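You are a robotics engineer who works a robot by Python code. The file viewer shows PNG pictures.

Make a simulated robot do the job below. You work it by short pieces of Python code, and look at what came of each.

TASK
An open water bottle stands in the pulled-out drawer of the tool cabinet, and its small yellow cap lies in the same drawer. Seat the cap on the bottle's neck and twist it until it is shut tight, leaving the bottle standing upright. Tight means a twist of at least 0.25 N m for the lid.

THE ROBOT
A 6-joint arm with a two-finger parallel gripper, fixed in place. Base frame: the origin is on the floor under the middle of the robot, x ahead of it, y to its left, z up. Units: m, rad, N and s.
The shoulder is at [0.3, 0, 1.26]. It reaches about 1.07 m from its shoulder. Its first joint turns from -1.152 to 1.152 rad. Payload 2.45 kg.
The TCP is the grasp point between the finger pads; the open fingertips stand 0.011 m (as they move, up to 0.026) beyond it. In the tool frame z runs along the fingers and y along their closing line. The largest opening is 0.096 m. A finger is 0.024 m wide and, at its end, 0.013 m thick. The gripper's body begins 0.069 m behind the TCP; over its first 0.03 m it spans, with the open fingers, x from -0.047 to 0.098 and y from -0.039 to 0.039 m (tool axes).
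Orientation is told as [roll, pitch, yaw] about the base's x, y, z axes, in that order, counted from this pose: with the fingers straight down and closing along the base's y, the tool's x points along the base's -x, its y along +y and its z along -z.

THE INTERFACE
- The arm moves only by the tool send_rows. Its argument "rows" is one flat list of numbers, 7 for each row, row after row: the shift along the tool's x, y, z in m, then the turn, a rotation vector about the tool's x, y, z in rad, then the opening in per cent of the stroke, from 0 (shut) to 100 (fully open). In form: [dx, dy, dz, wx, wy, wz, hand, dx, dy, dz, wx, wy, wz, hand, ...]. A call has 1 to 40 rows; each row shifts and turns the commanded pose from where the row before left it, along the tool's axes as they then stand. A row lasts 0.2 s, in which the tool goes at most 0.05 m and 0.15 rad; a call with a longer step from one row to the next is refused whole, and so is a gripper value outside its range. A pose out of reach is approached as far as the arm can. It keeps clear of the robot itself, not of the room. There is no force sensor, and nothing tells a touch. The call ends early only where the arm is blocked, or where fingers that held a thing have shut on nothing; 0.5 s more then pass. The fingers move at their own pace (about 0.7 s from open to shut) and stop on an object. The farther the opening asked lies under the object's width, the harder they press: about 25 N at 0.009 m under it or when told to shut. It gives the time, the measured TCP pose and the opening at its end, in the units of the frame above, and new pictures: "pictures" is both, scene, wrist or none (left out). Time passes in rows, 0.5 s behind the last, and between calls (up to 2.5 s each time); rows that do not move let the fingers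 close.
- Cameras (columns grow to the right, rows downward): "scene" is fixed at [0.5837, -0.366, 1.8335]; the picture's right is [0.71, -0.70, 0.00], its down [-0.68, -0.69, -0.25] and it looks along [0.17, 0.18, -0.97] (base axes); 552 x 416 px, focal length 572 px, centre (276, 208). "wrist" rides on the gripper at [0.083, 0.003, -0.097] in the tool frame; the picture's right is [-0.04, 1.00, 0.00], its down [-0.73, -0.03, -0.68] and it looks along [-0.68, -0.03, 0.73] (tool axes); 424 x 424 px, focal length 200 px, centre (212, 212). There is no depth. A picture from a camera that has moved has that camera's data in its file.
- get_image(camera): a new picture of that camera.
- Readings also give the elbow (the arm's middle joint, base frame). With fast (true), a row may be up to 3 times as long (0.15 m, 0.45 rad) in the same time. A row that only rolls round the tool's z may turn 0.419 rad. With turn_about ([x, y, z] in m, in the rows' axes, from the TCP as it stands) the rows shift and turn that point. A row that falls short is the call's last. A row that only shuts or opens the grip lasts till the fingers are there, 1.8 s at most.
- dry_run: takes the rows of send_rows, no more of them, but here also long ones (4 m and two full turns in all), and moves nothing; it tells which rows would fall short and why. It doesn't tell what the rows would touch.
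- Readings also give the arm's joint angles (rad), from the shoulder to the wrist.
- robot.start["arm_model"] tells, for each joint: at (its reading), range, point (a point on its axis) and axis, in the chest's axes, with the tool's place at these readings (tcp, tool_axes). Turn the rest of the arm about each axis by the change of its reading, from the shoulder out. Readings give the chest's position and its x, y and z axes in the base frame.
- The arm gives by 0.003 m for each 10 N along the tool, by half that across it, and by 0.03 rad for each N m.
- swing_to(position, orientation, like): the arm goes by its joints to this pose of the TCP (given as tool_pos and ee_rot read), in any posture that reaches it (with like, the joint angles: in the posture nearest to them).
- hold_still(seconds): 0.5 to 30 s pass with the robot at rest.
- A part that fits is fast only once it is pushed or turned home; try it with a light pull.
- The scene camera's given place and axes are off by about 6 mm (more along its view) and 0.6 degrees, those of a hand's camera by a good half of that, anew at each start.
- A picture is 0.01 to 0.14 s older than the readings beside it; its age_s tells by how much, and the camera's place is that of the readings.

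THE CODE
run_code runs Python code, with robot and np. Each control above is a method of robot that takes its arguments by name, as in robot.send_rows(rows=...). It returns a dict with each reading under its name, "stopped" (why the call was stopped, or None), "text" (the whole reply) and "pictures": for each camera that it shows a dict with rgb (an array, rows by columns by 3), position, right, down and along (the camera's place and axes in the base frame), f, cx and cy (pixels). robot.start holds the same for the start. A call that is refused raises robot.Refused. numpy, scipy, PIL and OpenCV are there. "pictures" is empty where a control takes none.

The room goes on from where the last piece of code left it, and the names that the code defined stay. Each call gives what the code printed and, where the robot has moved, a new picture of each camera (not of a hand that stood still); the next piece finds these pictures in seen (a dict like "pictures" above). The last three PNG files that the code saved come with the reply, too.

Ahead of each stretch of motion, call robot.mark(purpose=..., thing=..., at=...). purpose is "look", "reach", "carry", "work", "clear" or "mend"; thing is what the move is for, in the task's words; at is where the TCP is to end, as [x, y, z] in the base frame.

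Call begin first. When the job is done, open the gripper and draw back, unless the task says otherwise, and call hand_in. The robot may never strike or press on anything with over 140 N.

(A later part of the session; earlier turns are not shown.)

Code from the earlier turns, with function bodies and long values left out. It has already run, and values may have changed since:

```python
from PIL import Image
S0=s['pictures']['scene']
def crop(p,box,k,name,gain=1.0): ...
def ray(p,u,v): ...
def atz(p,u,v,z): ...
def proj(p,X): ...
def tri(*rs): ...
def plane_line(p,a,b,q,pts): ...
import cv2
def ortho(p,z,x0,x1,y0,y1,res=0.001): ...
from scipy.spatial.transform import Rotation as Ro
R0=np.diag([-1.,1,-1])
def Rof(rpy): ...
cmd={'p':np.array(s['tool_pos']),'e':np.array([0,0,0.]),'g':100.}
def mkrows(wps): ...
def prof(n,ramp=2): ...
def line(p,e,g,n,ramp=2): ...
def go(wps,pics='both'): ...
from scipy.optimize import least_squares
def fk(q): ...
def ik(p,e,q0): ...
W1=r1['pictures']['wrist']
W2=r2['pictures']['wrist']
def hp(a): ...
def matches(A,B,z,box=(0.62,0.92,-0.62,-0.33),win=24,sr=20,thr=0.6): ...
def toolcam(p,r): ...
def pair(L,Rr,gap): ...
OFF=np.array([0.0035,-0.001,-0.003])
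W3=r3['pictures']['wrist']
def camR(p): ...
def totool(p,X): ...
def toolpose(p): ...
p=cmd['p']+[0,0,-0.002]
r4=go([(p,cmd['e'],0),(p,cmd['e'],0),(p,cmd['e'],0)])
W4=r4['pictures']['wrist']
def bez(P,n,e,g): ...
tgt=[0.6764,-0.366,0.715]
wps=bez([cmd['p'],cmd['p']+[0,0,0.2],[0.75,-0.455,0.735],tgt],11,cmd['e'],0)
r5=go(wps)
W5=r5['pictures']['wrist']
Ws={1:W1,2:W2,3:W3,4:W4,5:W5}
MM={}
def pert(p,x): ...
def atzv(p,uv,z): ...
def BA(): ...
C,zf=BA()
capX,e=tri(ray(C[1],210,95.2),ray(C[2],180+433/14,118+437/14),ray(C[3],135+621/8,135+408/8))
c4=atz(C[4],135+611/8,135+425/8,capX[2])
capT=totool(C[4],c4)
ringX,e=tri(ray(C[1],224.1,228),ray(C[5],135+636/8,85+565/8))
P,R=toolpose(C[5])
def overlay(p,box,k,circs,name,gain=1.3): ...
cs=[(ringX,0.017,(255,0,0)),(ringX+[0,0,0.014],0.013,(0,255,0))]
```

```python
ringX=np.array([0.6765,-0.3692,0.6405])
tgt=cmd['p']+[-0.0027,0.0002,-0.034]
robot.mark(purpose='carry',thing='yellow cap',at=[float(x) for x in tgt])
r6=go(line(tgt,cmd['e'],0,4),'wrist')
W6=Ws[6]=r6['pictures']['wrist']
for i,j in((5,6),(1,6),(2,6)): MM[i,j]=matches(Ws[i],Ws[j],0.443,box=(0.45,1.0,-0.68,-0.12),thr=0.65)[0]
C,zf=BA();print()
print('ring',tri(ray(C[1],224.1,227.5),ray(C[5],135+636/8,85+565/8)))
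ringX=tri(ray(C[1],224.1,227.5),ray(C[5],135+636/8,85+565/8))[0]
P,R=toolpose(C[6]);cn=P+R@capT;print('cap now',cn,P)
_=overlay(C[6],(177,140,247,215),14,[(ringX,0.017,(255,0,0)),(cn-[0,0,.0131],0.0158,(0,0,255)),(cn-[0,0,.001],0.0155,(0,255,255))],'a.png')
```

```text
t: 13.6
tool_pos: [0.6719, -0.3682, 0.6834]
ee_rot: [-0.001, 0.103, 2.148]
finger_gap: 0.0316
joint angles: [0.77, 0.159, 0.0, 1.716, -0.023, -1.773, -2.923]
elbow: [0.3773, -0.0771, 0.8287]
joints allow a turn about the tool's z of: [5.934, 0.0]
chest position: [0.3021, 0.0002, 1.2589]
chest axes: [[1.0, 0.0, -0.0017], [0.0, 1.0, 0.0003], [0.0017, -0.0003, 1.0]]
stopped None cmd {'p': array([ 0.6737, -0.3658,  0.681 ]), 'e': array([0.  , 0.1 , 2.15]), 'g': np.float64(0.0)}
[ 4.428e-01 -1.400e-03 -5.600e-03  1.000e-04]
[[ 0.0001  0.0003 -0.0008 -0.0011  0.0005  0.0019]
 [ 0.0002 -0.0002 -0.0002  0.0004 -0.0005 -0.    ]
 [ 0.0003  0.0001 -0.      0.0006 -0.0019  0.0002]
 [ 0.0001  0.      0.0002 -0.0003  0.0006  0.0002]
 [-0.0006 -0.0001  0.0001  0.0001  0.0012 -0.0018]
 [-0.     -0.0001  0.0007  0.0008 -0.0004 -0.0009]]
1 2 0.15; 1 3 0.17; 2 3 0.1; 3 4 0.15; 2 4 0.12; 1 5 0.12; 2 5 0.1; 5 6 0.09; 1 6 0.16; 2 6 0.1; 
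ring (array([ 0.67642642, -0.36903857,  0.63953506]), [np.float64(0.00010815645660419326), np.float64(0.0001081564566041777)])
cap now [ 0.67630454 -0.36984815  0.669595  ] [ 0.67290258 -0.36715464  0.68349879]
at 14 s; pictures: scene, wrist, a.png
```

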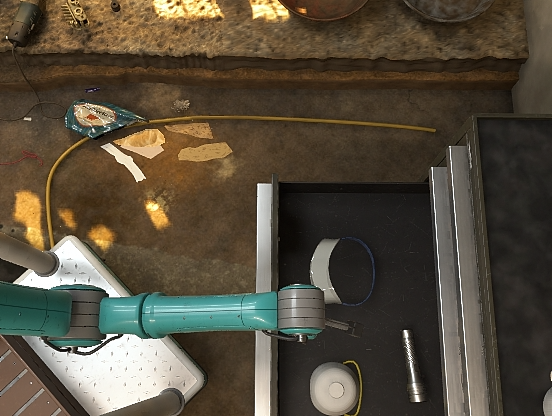

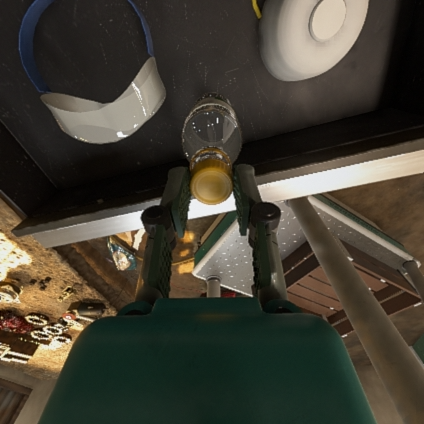

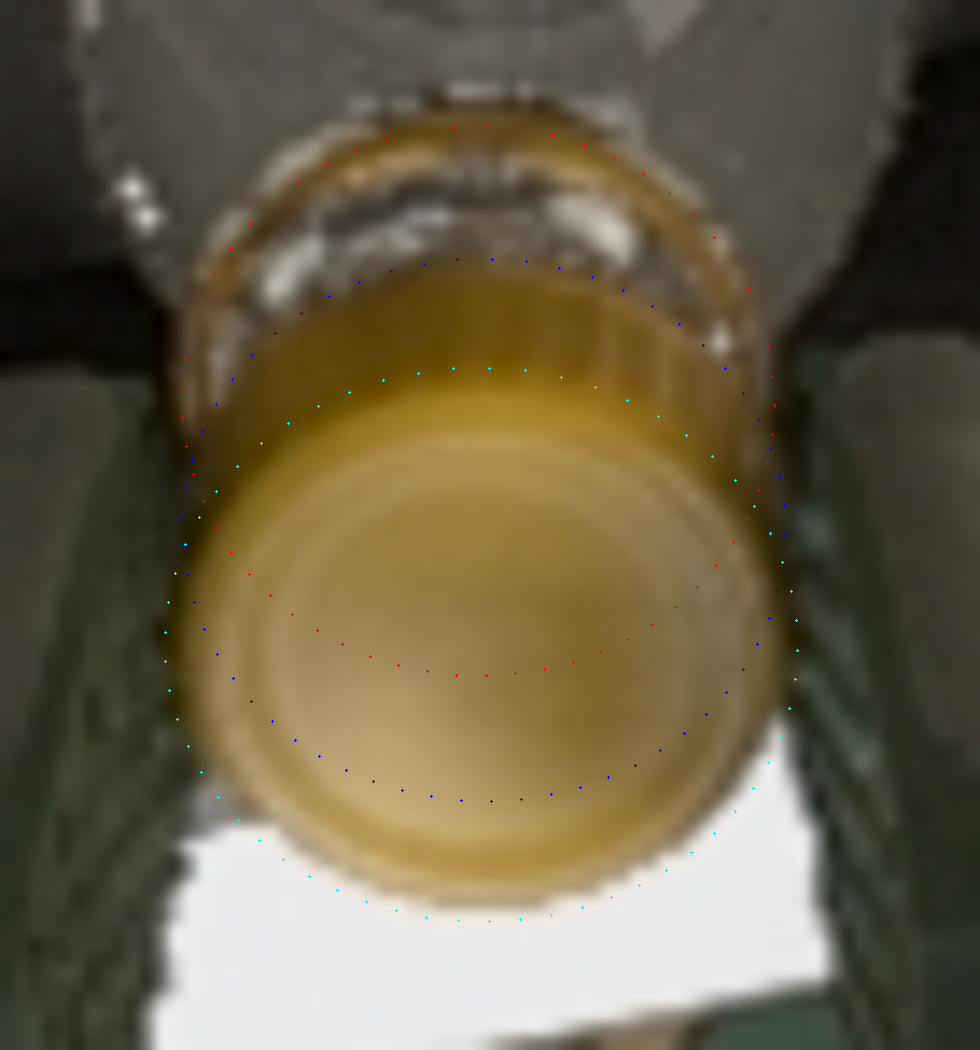

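```python
tgt=cmd['p']+[0.0003,0.0005,-0.0145]
robot.mark(purpose='carry',thing='yellow cap',at=[float(x) for x in tgt])
r7=go(line(tgt,cmd['e'],0,5,1),'wrist')
W7=r7['pictures']['wrist']
def locate(W,refs):
    W=pert(W,np.r_[0,0,0,camR(W)@np.array([-0.0014,-0.0056,0])]);X=[];U=[]
    for k in refs:
        m=matches(C[k],W,zf,box=(0.45,1.0,-0.68,-0.12),thr=0.65)[0]
        if m: X.append(atzv(C[k],np.array([a[0] for a in m]),zf));U.append(np.array([a[1] for a in m]))
    X=np.vstack(X);U=np.vstack(U)
    def f(x):
        e=(proj(pert(W,x),X)-U).ravel()/0.3
        return np.r_[x/np.array([.002]*3+[.004]*3),0.5*np.sign(e)*np.sqrt(np.log1p(e*e))]
    x0=least_squares(lambda x:np.r_[x/np.array([.002]*3+[.004]*3),(proj(pert(W,x),X)-U).ravel()],np.zeros(6),x_scale=.001,loss='soft_l1').x
    x=least_squares(f,x0,x_scale=.001).x;q=pert(W,x)
    print('loc',len(X),x.round(4),np.median(np.abs(proj(q,X)-U)).round(2));return q
C[7]=locate(W7,(5,6))
P,R=toolpose(C[7]);cn=P+R@capT;print('cap now',cn,P)
_=overlay(C[7],(177,140,247,215),14,[(ringX,0.017,(255,0,0)),(cn-[0,0,.0131],0.0158,(0,0,255)),(cn-[0,0,.001],0.0155,(0,255,255))],'a.png')
```

```text
t: 14.8
tool_pos: [0.6741, -0.367, 0.6757]
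ee_rot: [-0.002, 0.106, 2.145]
finger_gap: 0.0316
joint angles: [0.77, 0.155, 0.0, 1.7, -0.021, -1.749, -2.922]
elbow: [0.3789, -0.0756, 0.8264]
joints allow a turn about the tool's z of: [5.934, 0.0]
chest position: [0.302, 0.0004, 1.2584]
chest axes: [[1.0, 0.0, -0.0013], [0.0, 1.0, 0.0], [0.0013, 0.0, 1.0]]
stopped None cmd {'p': array([ 0.674 , -0.3653,  0.6665]), 'e': array([0.  , 0.1 , 2.15]), 'g': np.float64(0.0)}
loc 315 [ 0.0009  0.0007 -0.0011  0.0005  0.001  -0.0016] 0.08
cap now [ 0.67737281 -0.37031413  0.66253147] [ 0.67392525 -0.36759159  0.6764185 ]
at 15 s; pictures: scene, wrist, a.png
```

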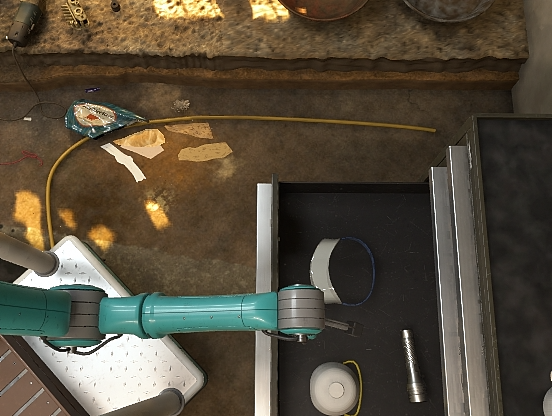

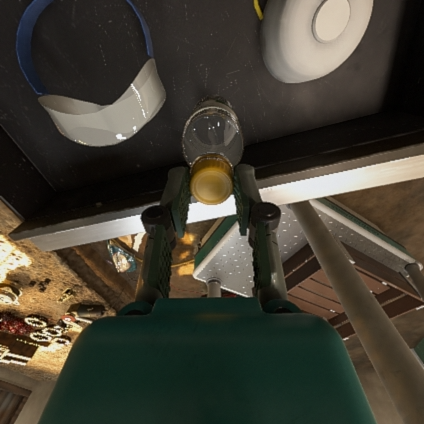

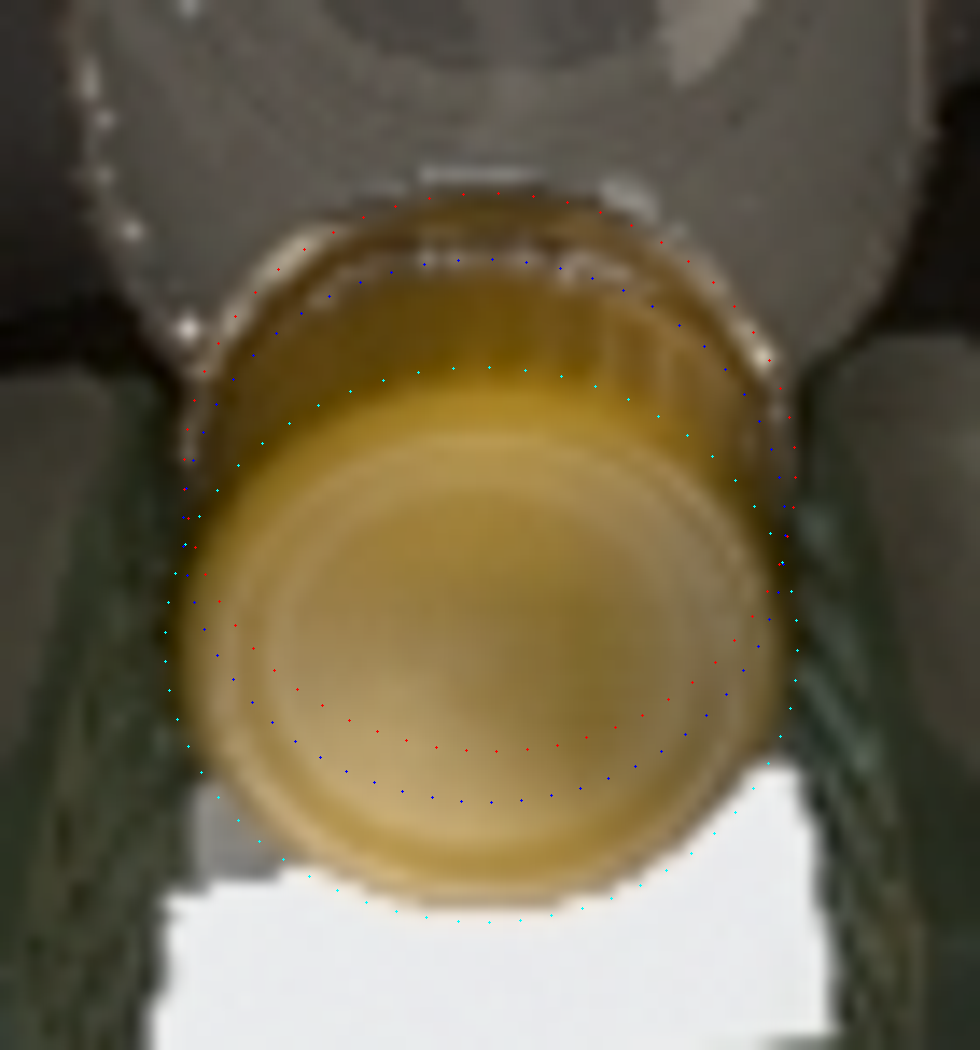

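```python
def Rz(a): return Ro.from_euler('z',a).as_matrix()
hoff=np.array([0.001,-0.0003,0])
piv=cmd['p']+Rz(cmd['e'][2])@hoff
def twist(da,n,dz=0,dp=(0,0),ramp=1):
    y0=cmd['e'][2];c=cmd['p']+Rz(y0)@hoff
    return [(c-Rz(y0-da*t)@hoff+np.array([dp[0],dp[1],dz])*t,np.array([cmd['e'][0],cmd['e'][1],y0-da*t]),0) for t in prof(n,ramp)]
print(robot.dry_run(rows=mkrows(twist(5.7,40)))['text'])
a=[overlay(C[k],(177,80,252,150),7,[],None,2.0) for k in (5,6,7)]
Image.fromarray(np.hstack(a)).save('a.png')
crop(seen['scene'],(270,280,380,360),10,'b.png',1.8)
```

```text
every row is in reach
at 15 s; pictures: scene, wrist, a.png, b.png
```

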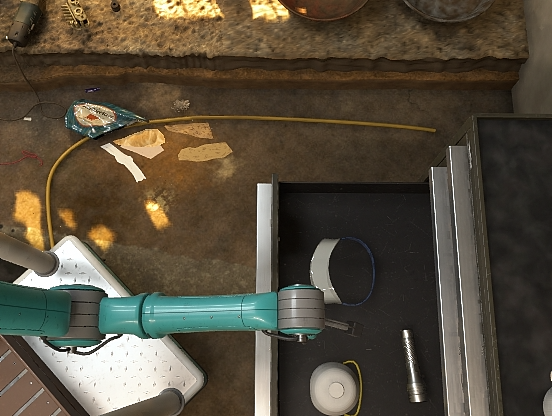

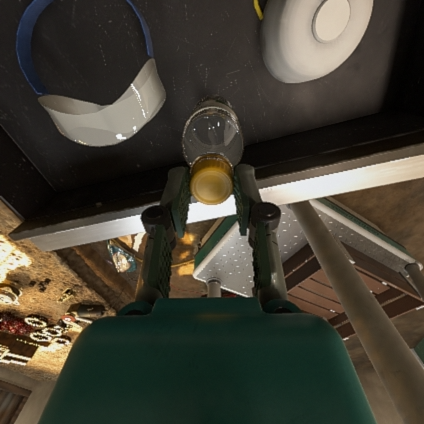

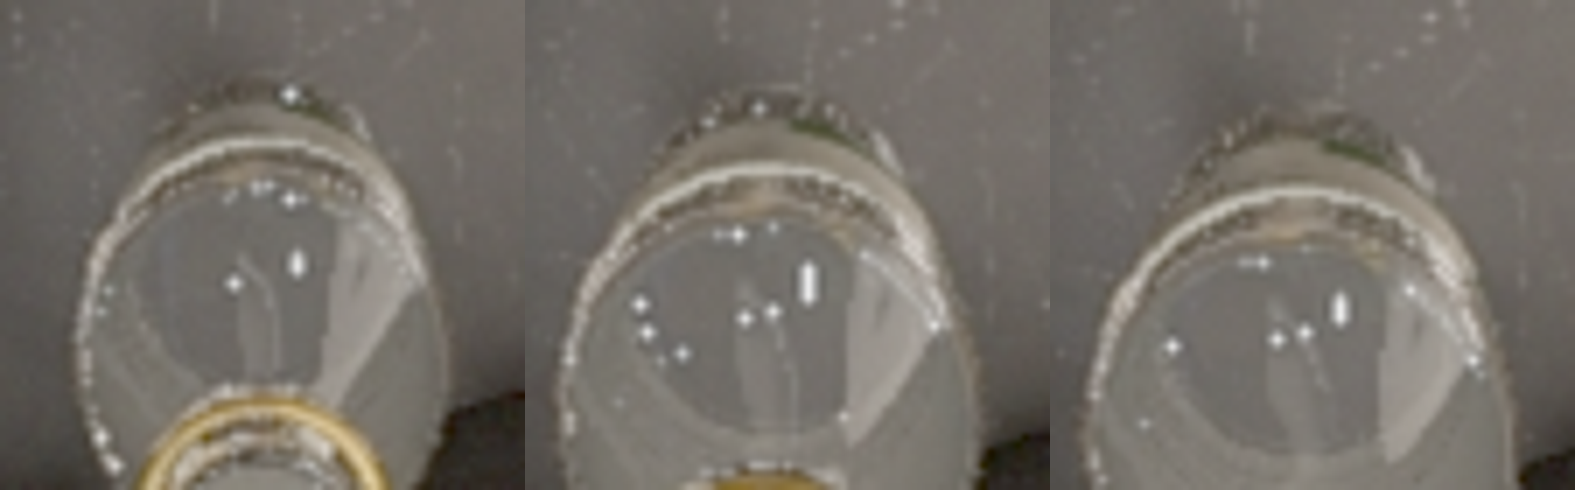

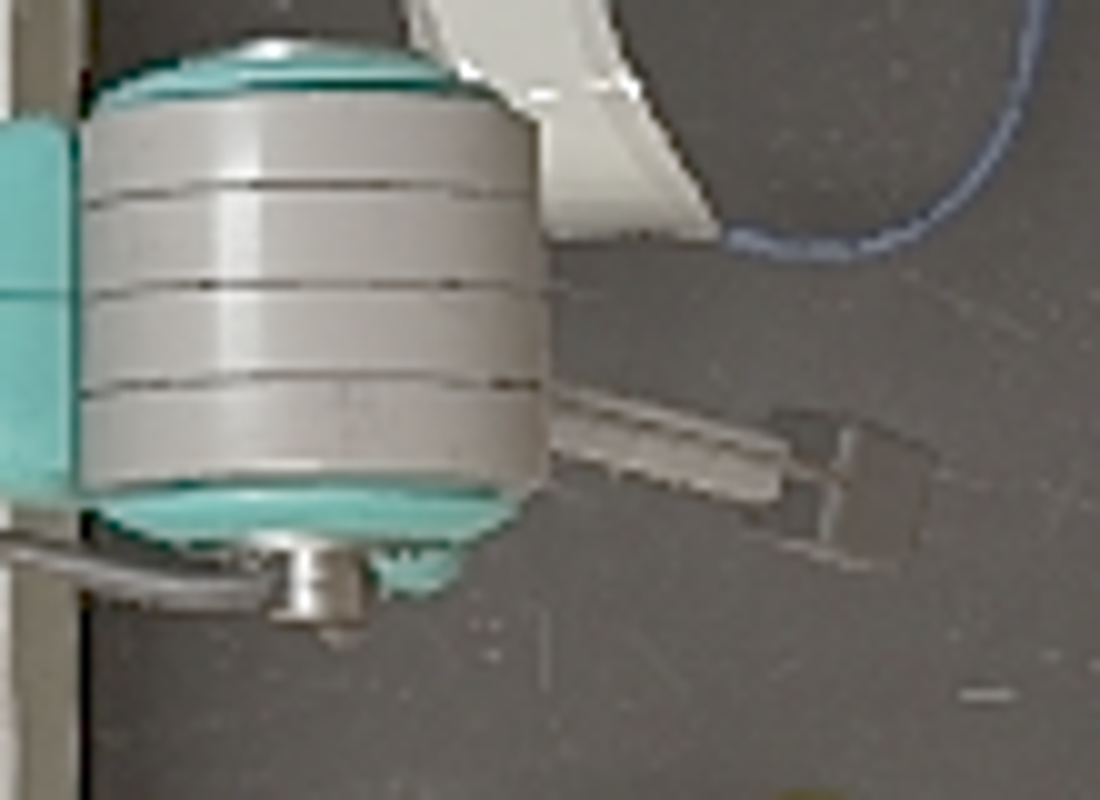

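```python
robot.mark(purpose='work',thing='yellow cap',at=[float(x) for x in cmd['p']])
r8=go(twist(1.57,12,dz=-0.0003),'wrist')
W8=r8['pictures']['wrist']
def report(k,W,refs):
    C[k]=locate(W,refs);P,R=toolpose(C[k]);cn=P+R@capT
    print('cap believed',cn.round(4),'true',(cn-R@OFF).round(4),'tcp',P.round(4),'rot',Ro.from_matrix(R@R0.T).as_euler('xyz').round(4),'over',round(P[2]-cmd['p'][2]-0.0024,4))
report(8,W8,(1,2,6))
Image.fromarray(np.hstack([overlay(C[k],(167,85,257,215),8,[],None,1.8) for k in (7,8)])).save('a.png')
```

```text
t: 17.6
tool_pos: [0.6726, -0.367, 0.6759]
ee_rot: [-0.016, 0.097, 0.576]
finger_gap: 0.0316
joint angles: [0.737, 0.208, 0.0, 1.63, -0.099, -1.845, -1.34]
elbow: [0.3989, -0.0902, 0.8332]
joints allow a turn about the tool's z of: [4.363, -1.571]
chest position: [0.3022, 0.0002, 1.2583]
chest axes: [[1.0, 0.0, -0.0015], [0.0, 1.0, 0.0001], [0.0015, -0.0001, 1.0]]
stopped None cmd {'p': array([ 0.67270284, -0.36459598,  0.6662    ]), 'e': array([0.  , 0.1 , 0.58]), 'g': 0}
loc 248 [ 0.0017  0.001  -0.     -0.0028  0.0011  0.0082] 0.09
cap believed [ 0.6724 -0.3686  0.6617] true [ 0.6746 -0.366   0.6584] tcp [ 0.6749 -0.365   0.6756] rot [-0.0206  0.0973  0.5811] over 0.007
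at 18 s; pictures: scene, wrist, a.png
```

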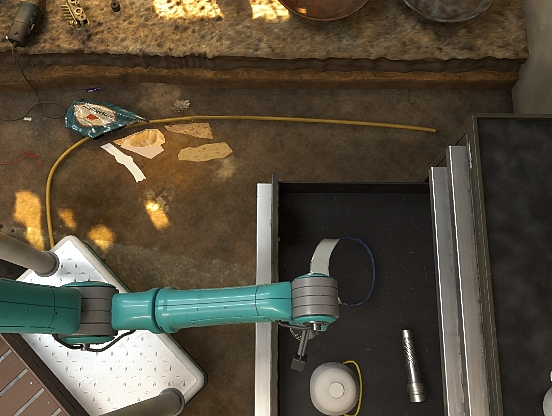

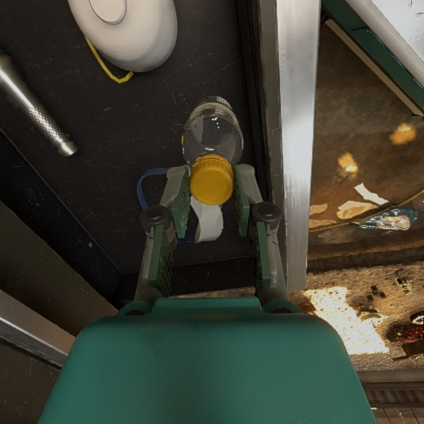

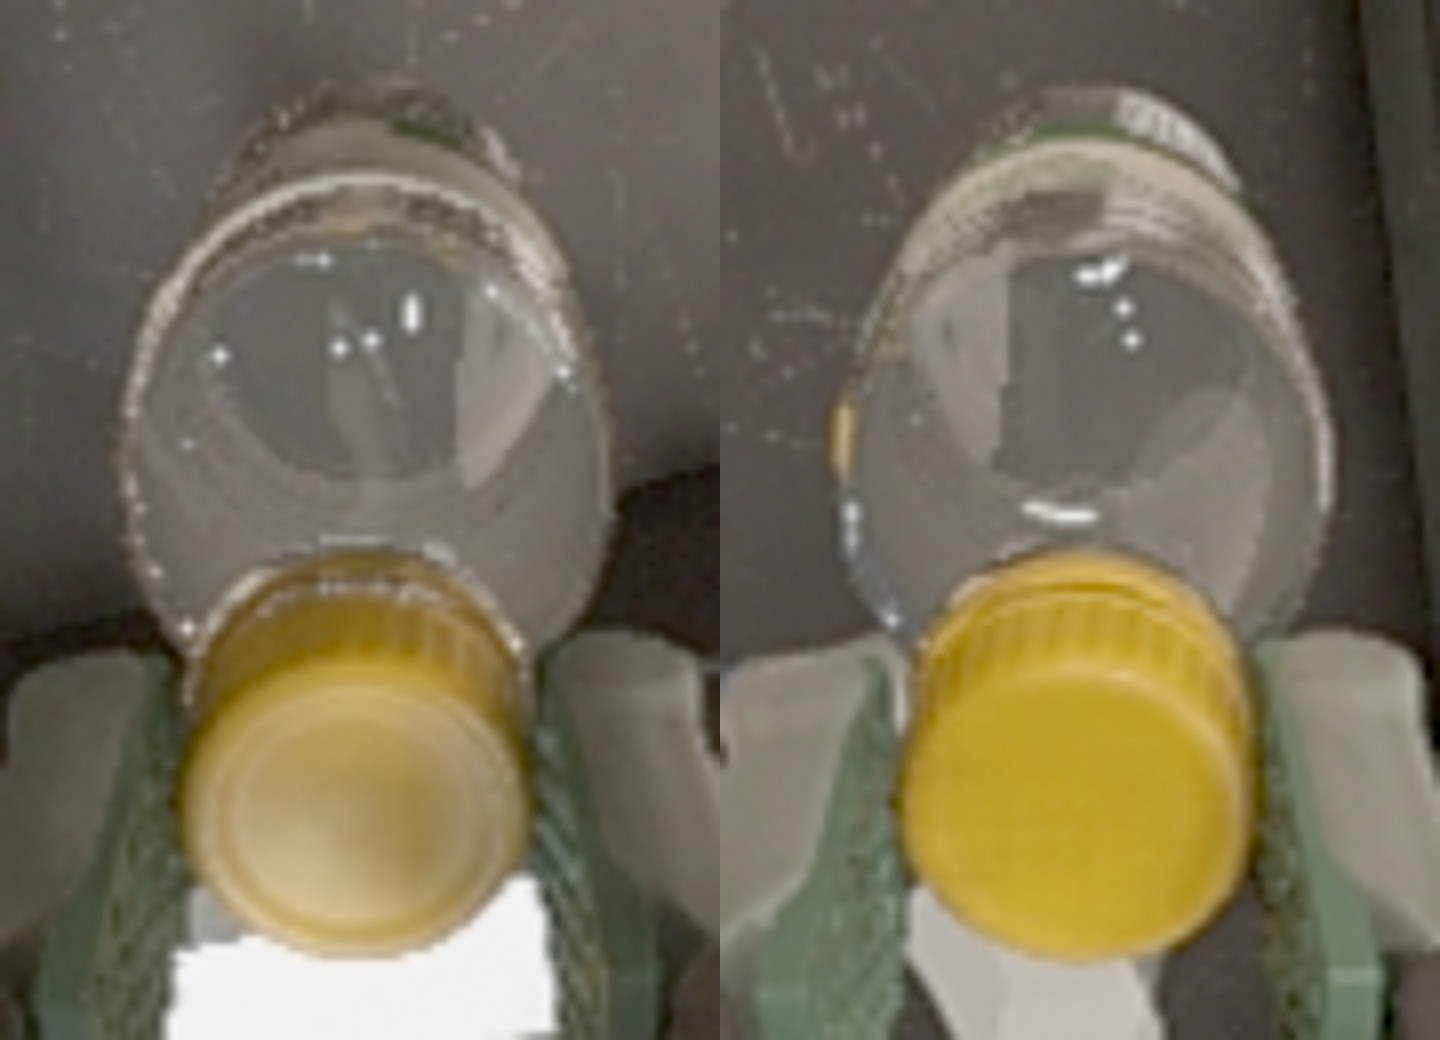

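```python
B0=np.array([0.6764,-0.3690,zf])
cs=[(B0+[0,0,0.008],0.03,(255,0,0)),(B0+[0,0,0.07],0.0315,(0,255,0)),(B0+[0,0,0.14],0.0325,(0,255,255))]
Image.fromarray(np.hstack([overlay(C[k],(177,85,252,175),7,cs,None,1.8) for k in (6,7,8)])).save('a.png')
Image.fromarray(np.hstack([overlay(C[1],(185,135,265,235),8,cs,None,1.8),overlay(C[2],(190,205,270,305),8,cs,None,1.8)])).save('c.png')
S8=seen['scene']
Image.fromarray(np.hstack([overlay(p,(280,300,335,355),12,[],None,1.8) for p in (S0,S8)])).save('b.png')
```

```text
at 18 s; pictures: a.png, c.png, b.png
```

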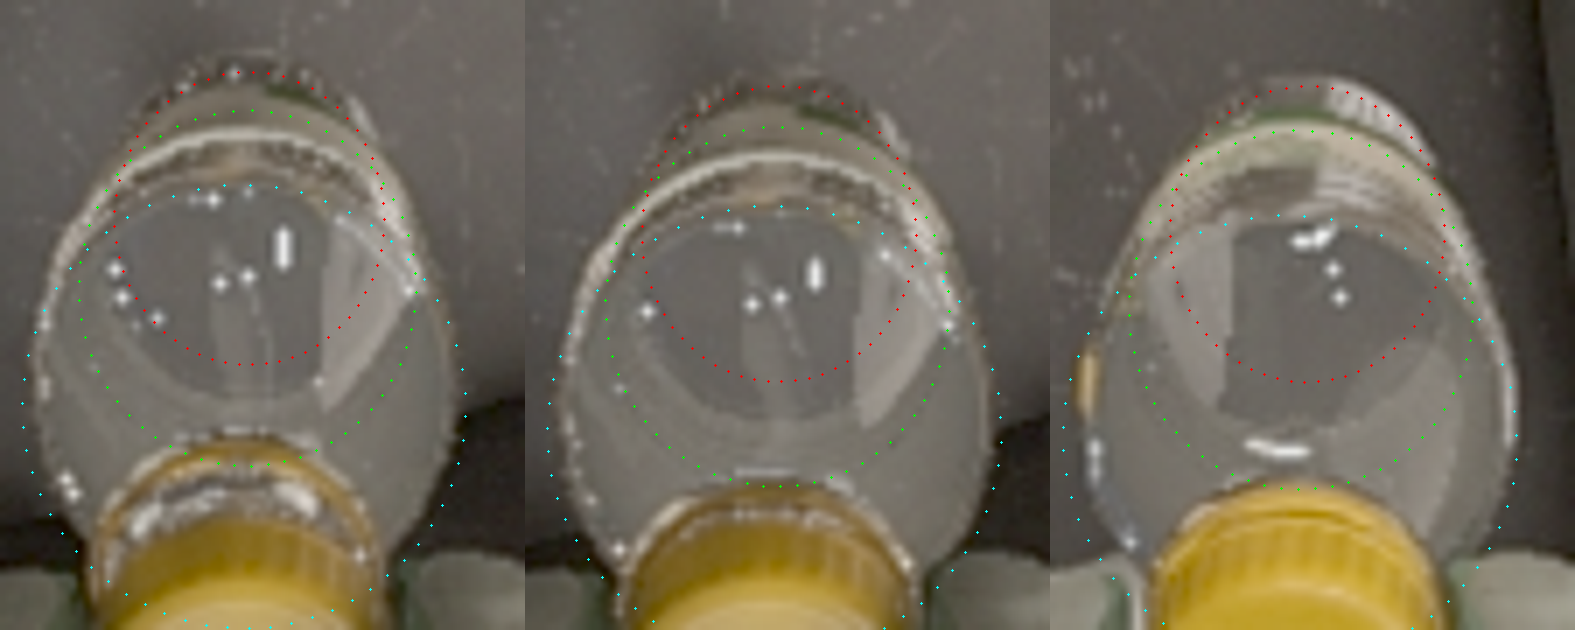

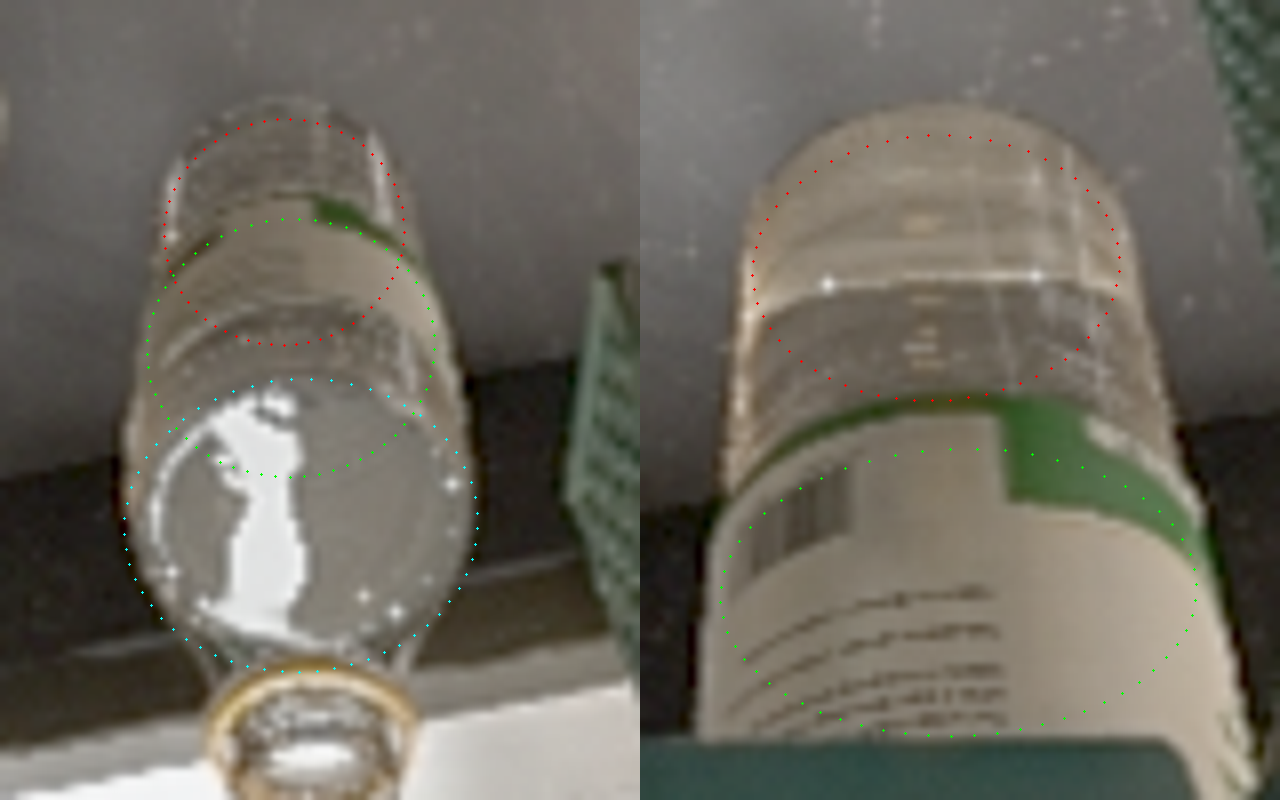

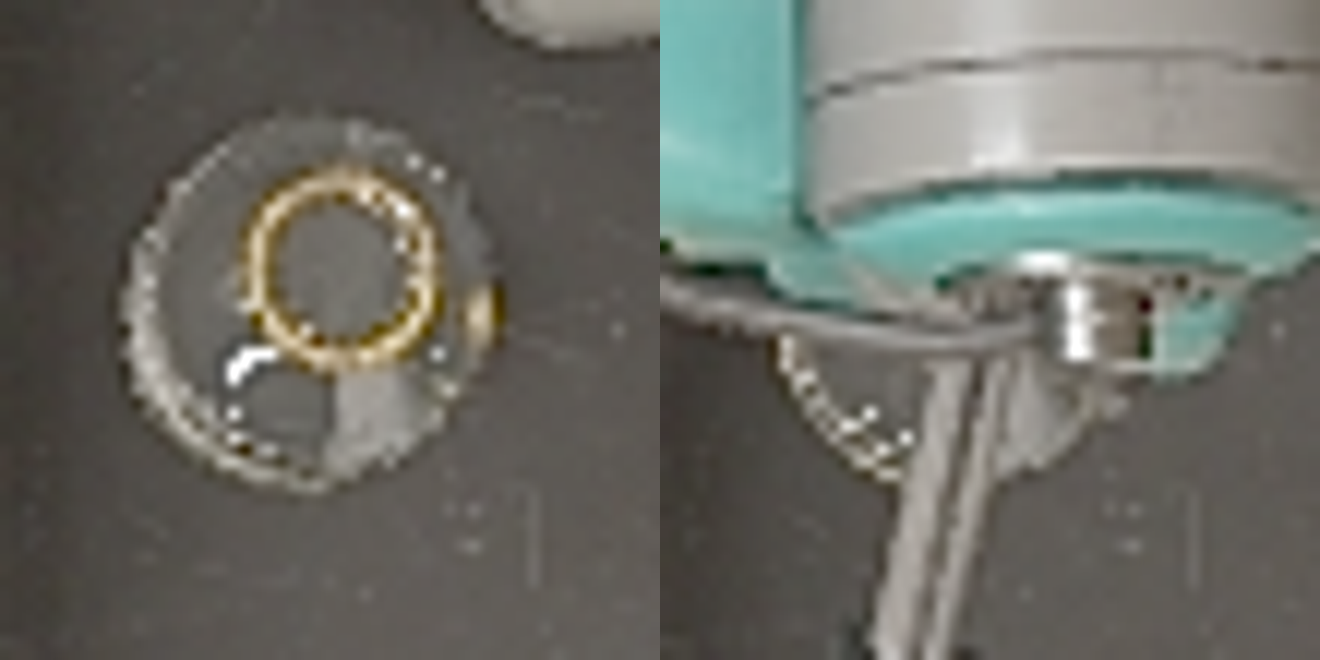

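```python
hoff=np.array([-0.0027,0.0002,0])
def twist(da,n,dz=0,dp=(0,0),ramp=1):
    y0=cmd['e'][2];c=cmd['p']+Rz(y0)@hoff
    return [(c-Rz(y0-da*t)@hoff+np.array([dp[0],dp[1],0])*min(1,3*t)+np.array([0,0,dz])*t,np.array([cmd['e'][0],cmd['e'][1],y0-da*t]),0) for t in prof(n,ramp)]
wps=twist(1.57,12,dz=-0.0005,dp=(0.003,-0.0003))
robot.mark(purpose='work',thing='yellow cap',at=[float(x) for x in wps[-1][0]])
r9=go(wps,'wrist')
W9=r9['pictures']['wrist']
report(9,W9,(1,2,6,8))
cs=[(B0+[0,0,0.003],0.033,(255,0,0)),(B0+[0,0,0.14],0.0315,(0,255,255))]
Image.fromarray(np.hstack([overlay(C[k],(167,85,257,215),8,cs,None,1.5) for k in (8,9)])).save('a.png')
```

```text
t: 20.2
tool_pos: [0.6744, -0.3701, 0.6736]
ee_rot: [0.004, 0.099, -0.986]
finger_gap: 0.0316
joint angles: [0.792, 0.26, 0.0, 1.557, 0.024, -1.909, 0.202]
elbow: [0.4095, -0.1087, 0.8393]
joints allow a turn about the tool's z of: [2.793, -3.142]
chest position: [0.3021, 0.0001, 1.2583]
chest axes: [[1.0, 0.0, -0.0015], [0.0, 1.0, 0.0002], [0.0015, -0.0002, 1.0]]
stopped None cmd {'p': array([ 0.67464905, -0.36857536,  0.6657    ]), 'e': array([ 0.  ,  0.1 , -0.99]), 'g': 0}
loc 222 [ 0.002  -0.0004  0.     -0.0016  0.003   0.014 ] 0.09
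cap believed [ 0.6742 -0.3688  0.6606] true [ 0.6768 -0.3709  0.6572] tcp [ 0.6776 -0.3714  0.6745] rot [-0.0011  0.0984 -0.9766] over 0.0064
at 20 s; pictures: scene, wrist, a.png
```

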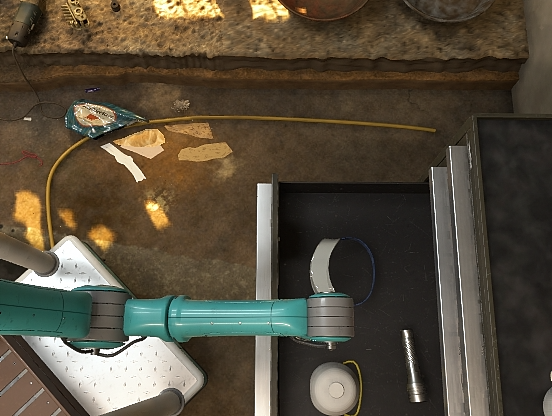

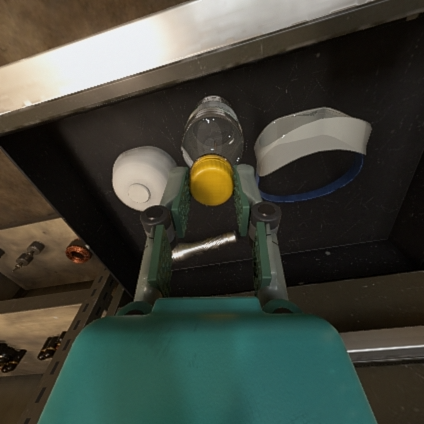

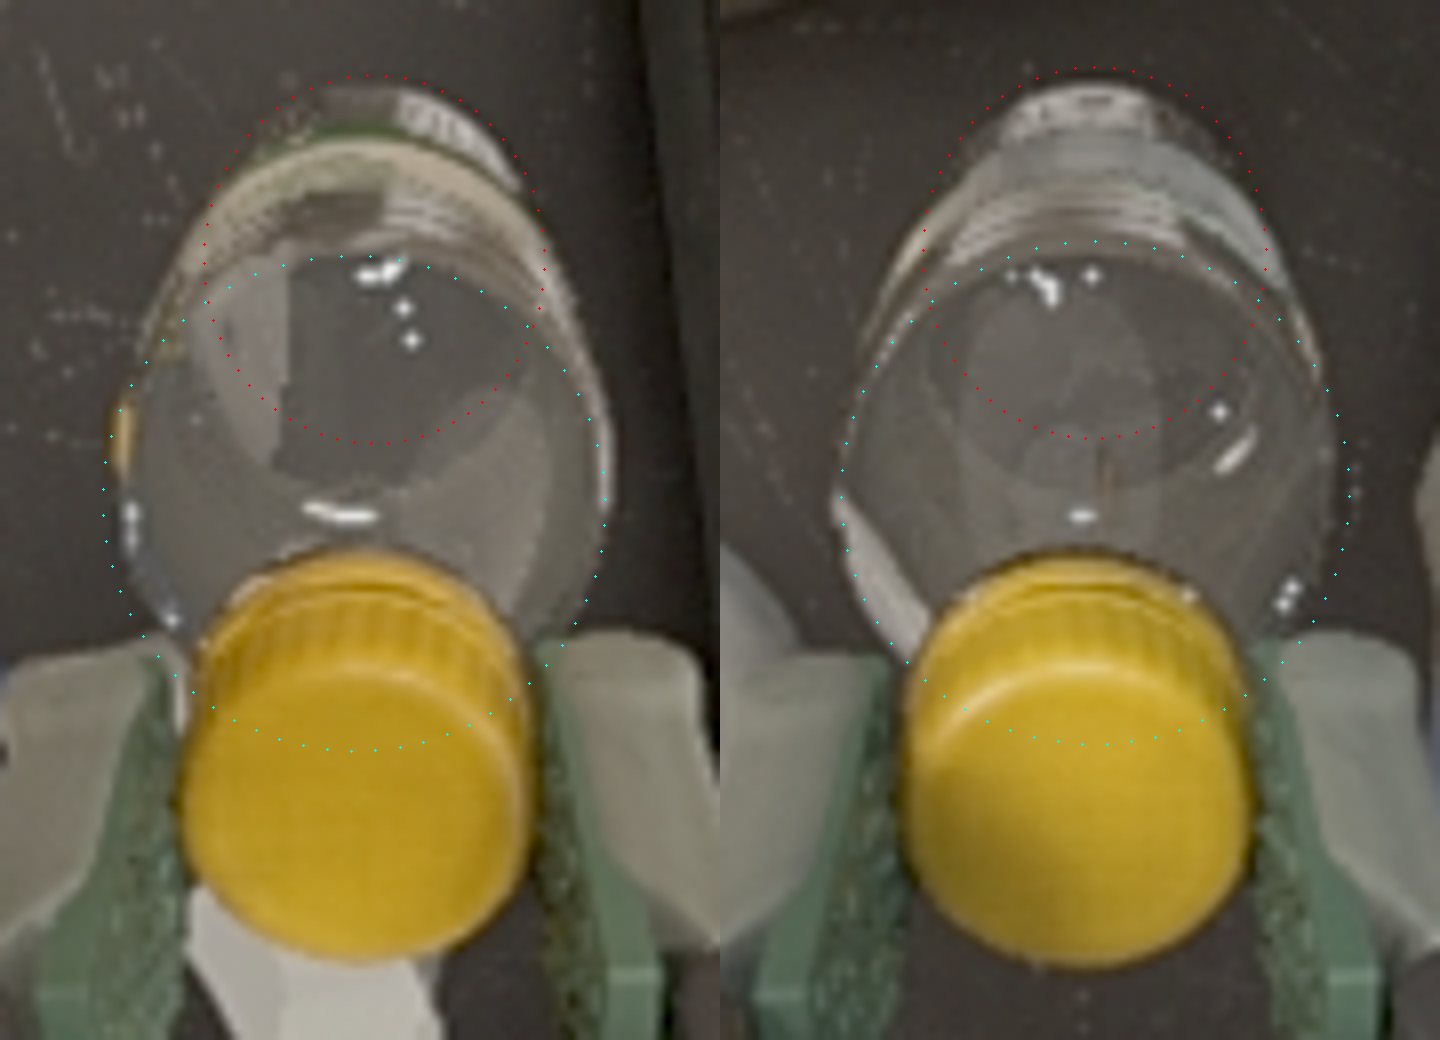

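```python
wps=twist(1.57,12,dz=-0.0018,dp=(0.0013,0.0))
robot.mark(purpose='work',thing='yellow cap',at=[float(x) for x in wps[-1][0]])
r10=go(wps,'wrist')
W10=r10['pictures']['wrist']
report(10,W10,(1,2,6,9))
Image.fromarray(np.hstack([overlay(C[k],(167,85,257,215),8,cs,None,1.5) for k in (9,10)])).save('a.png')
```

```text
t: 23.0
tool_pos: [0.671, -0.3679, 0.674]
ee_rot: [0.001, 0.109, -2.555]
finger_gap: 0.0316
joint angles: [0.829, 0.194, 0.0, 1.642, 0.112, -1.817, 1.754]
elbow: [0.3839, -0.0922, 0.8291]
joints allow a turn about the tool's z of: [1.222, -4.712]
chest position: [0.302, 0.0004, 1.2584]
chest axes: [[1.0, 0.0, -0.0014], [0.0, 1.0, 0.0], [0.0014, 0.0, 1.0]]
stopped None cmd {'p': array([ 0.67226883, -0.36752449,  0.6639    ]), 'e': array([ 0.  ,  0.1 , -2.56]), 'g': 0}
loc 213 [ 0.001  -0.0003 -0.0001  0.     -0.0011 -0.0013] 0.11
cap believed [ 0.6746 -0.3658  0.6594] true [ 0.6725 -0.3684  0.656 ] tcp [ 0.6718 -0.3693  0.6732] rot [-1.4000e-03  1.0790e-01 -2.5591e+00] over 0.0069
at 23 s; pictures: scene, wrist, a.png
```

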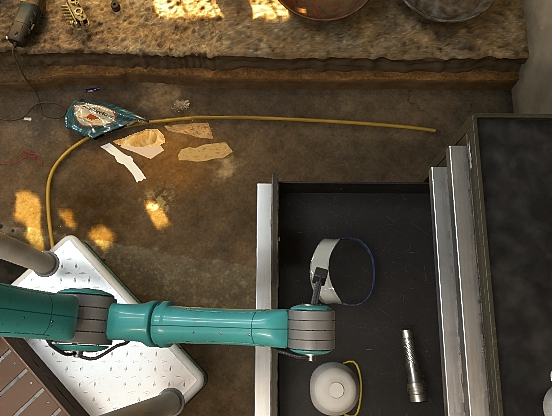

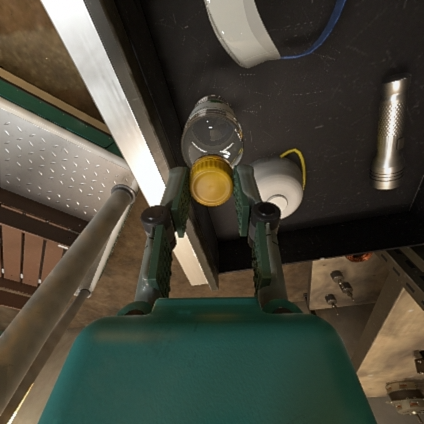

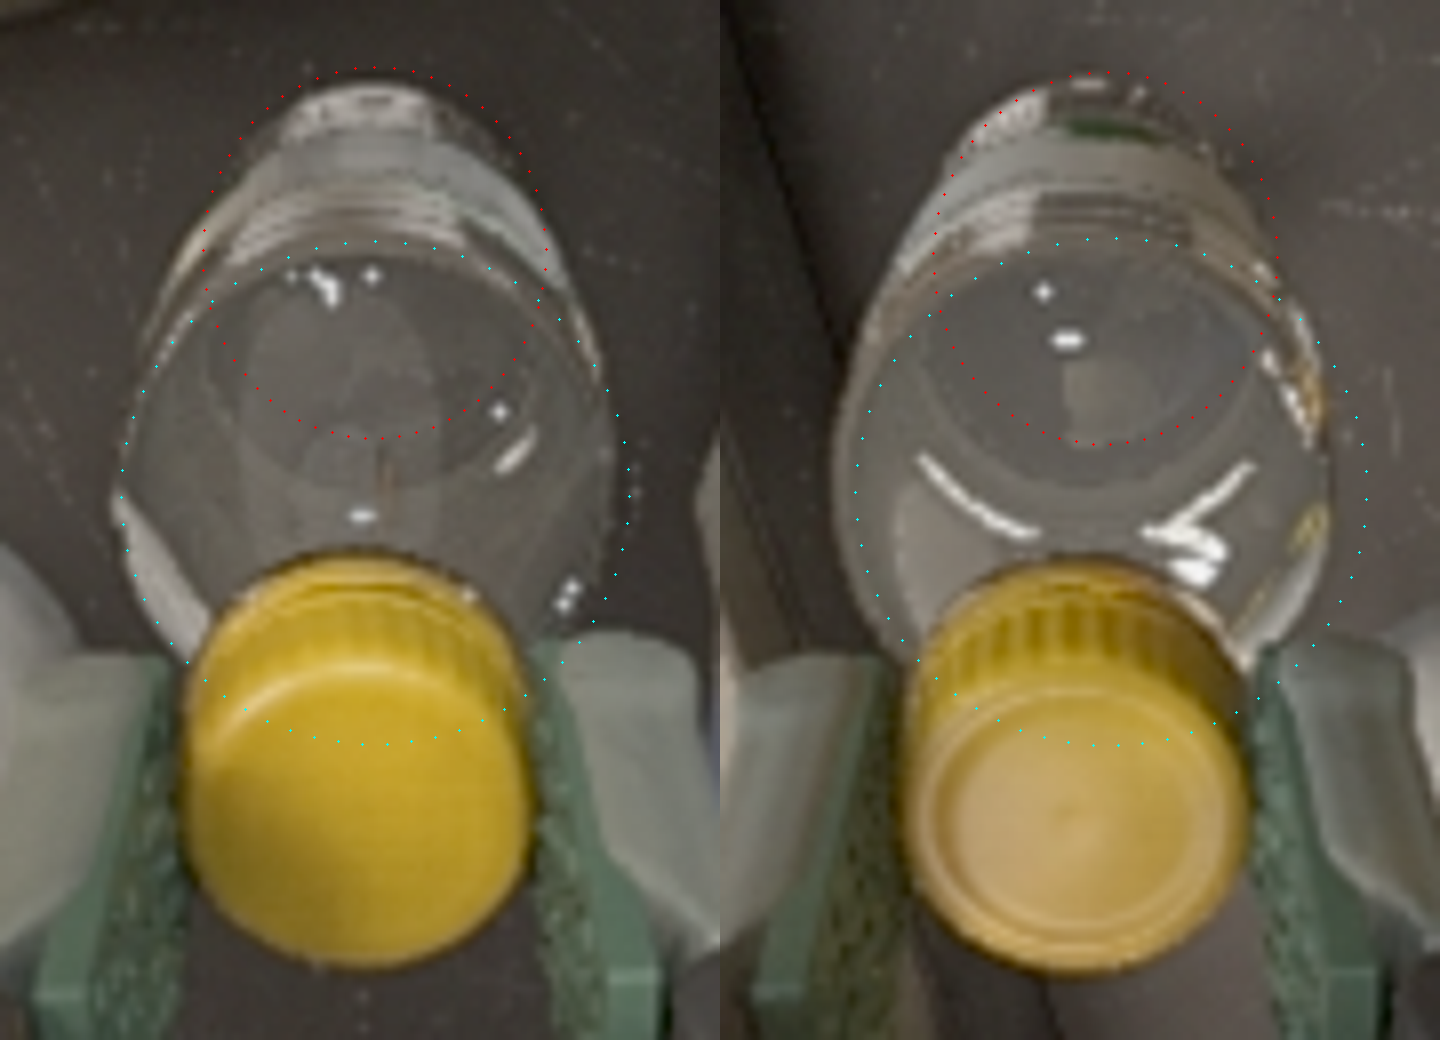

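```python
wps=twist(1.15,10,dz=-0.0012)
print(robot.dry_run(rows=mkrows(wps))['text'])
robot.mark(purpose='work',thing='yellow cap',at=[float(x) for x in wps[-1][0]])
r11=go(wps,'wrist')
W11=r11['pictures']['wrist']
report(11,W11,(1,2,6,10))
Image.fromarray(np.hstack([overlay(C[k],(167,85,257,215),6,cs,None,1.5) for k in (7,10,11)])).save('a.png')
```

```text
every row is in reach
t: 25.2
tool_pos: [0.6715, -0.3669, 0.6725]
ee_rot: [0.001, 0.104, 2.581]
finger_gap: 0.0316
joint angles: [0.791, 0.152, 0.0, 1.696, 0.023, -1.745, 2.916]
elbow: [0.3758, -0.0755, 0.8258]
joints allow a turn about the tool's z of: [0.0, -5.934]
chest position: [0.302, 0.0004, 1.2584]
chest axes: [[1.0, 0.0, -0.0013], [0.0, 1.0, 0.0], [0.0013, 0.0, 1.0]]
stopped None cmd {'p': array([ 0.672467  , -0.36458641,  0.6627    ]), 'e': array([ 0.  ,  0.1 , -3.71]), 'g': 0}
loc 185 [ 0.0014  0.0001  0.0006  0.0007 -0.0019  0.0124] 0.11
cap believed [ 0.6755 -0.3685  0.6595] true [ 0.6723 -0.3677  0.6561] tcp [ 0.6712 -0.3675  0.6734] rot [-1.7000e-03  1.0400e-01  2.5905e+00] over 0.0083
at 25 s; pictures: scene, wrist, a.png
```

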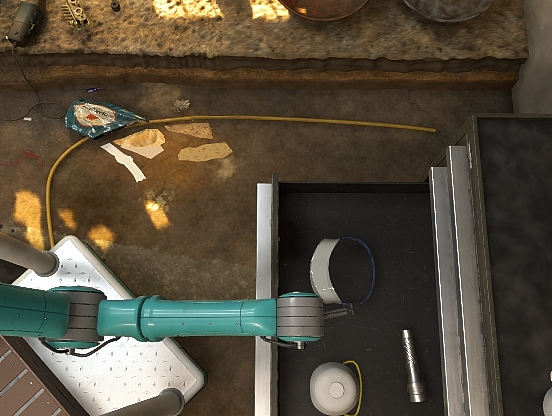

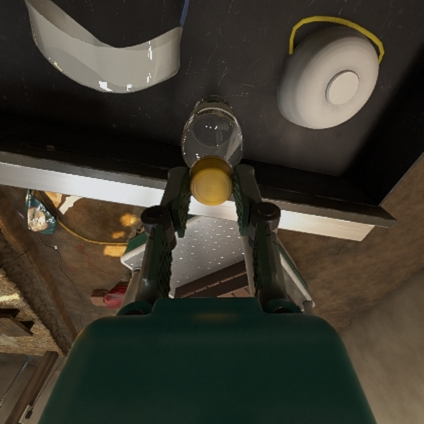

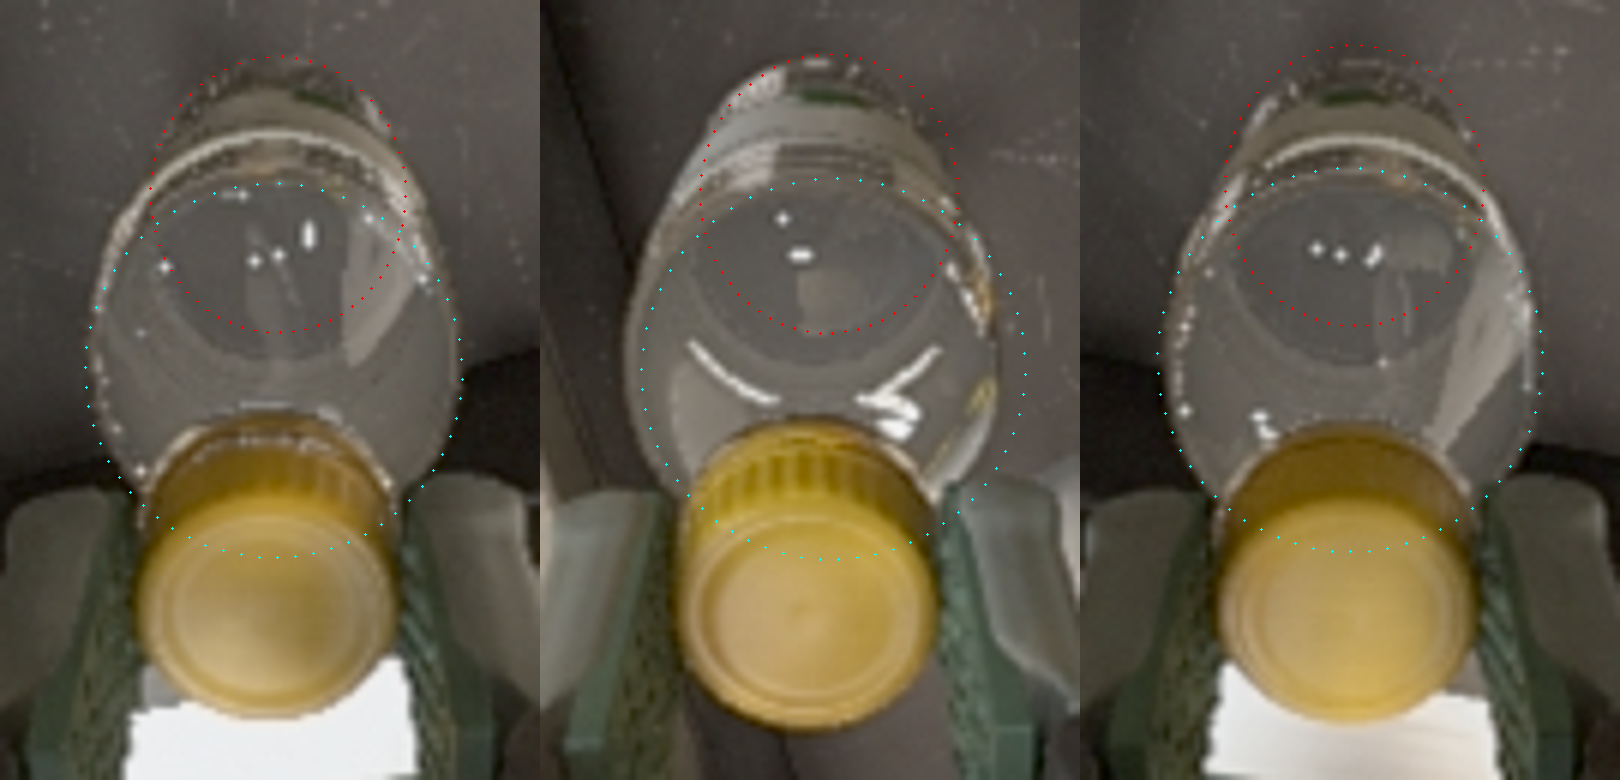

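```python
for r,y,k in((r5,2.15,5),(r6,2.15,6),(r7,2.15,7),(r8,.58,8),(r9,-.99,9),(r10,-2.56,10),(r11,-3.71,11)):
    Rc=Rof([0,0.1,y]);P,R=fk(r['joint angles'])
    f=lambda R:Ro.from_matrix(R@Rc.T).as_rotvec().round(4)
    print(k,'fk',f(R),'read',f(Rof(r['ee_rot'])),'cam',f(toolpose(r['pictures']['wrist'])[1]),'vis',f(toolpose(C[k])[1]))
W11b=seen['wrist']
report(111,W11b,(11,))
def unwrap(p,c,name=None,az0=None):
    az=np.radians(np.arange(90,-90,-0.25)+az0);z=np.arange(zf+0.13,zf+0.03,-0.0005)
    A,Z=np.meshgrid(az,z);uv=proj(p,np.stack([c[0]+.0325*np.cos(A),c[1]+.0325*np.sin(A),Z],-1)).astype(np.float32)
    a=cv2.remap(p['rgb'],uv[...,0]-.5,uv[...,1]-.5,cv2.INTER_CUBIC);a=(255*(a/255.)**.6).astype(np.uint8)
    for d in range(-80,81,20): cv2.putText(a,str(int(az0-d)%360),(360+4*d-12,12),0,.4,(255,255,0));cv2.line(a,(360+4*d,15),(360+4*d,25),(255,255,0))
    return a
Image.fromarray(np.vstack([unwrap(C[3],B0,az0=305),unwrap(C[7],B0,az0=303),unwrap(C[8],[.675,-.369],az0=213),unwrap(C[10],[.675,-.3665],az0=33),unwrap(C[11],[.675,-.368],az0=328)])).save('a.png')
```

```text
5 fk [-0.0006 -0.0016 -0.0015] read [-0.0011 -0.0019 -0.0029] cam [-0.002  -0.0008 -0.0011] vis [ 0.0016 -0.0027 -0.0063]
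6 fk [-0.0033 -0.0031 -0.0027] read [-0.002  -0.0025 -0.0019] cam [-0.0034  0.0001 -0.002 ] vis [ 0.0008 -0.0034 -0.0063]
7 fk [-0.0047 -0.0073 -0.0026] read [-0.0039 -0.0049 -0.0048] cam [-0.0053 -0.0045 -0.001 ] vis [-0.0013 -0.0066 -0.006 ]
8 fk [-0.0104 -0.0138 -0.0027] read [-0.0117 -0.0112 -0.0024] cam [-0.0099 -0.011  -0.0018] vis [-0.0157 -0.0135  0.0031]
9 fk [-0.002  -0.0067  0.0027] read [ 0.0014 -0.0039  0.0036] cam [ 0.0031 -0.0062  0.0029] vis [-0.0019 -0.      0.0135]
10 fk [ 0.0051 -0.0087  0.0053] read [ 0.0041 -0.0081  0.0049] cam [ 0.0024 -0.0083  0.0057] vis [ 0.0055 -0.0058  0.0011]
11 fk [-0.0041 -0.0039  0.0081] read [-0.003  -0.0028  0.0077] cam [-0.0059 -0.0009  0.0085] vis [-0.0007 -0.0042  0.0175]
loc 96 [ 0.0015  0.0002  0.0008  0.0002 -0.0019  0.0116] 0.06
cap believed [ 0.6755 -0.3684  0.6596] true [ 0.6723 -0.3676  0.6563] tcp [ 0.6713 -0.3674  0.6735] rot [-1.2000e-03  1.0420e-01  2.5898e+00] over 0.0084
at 25 s; pictures: a.png
```

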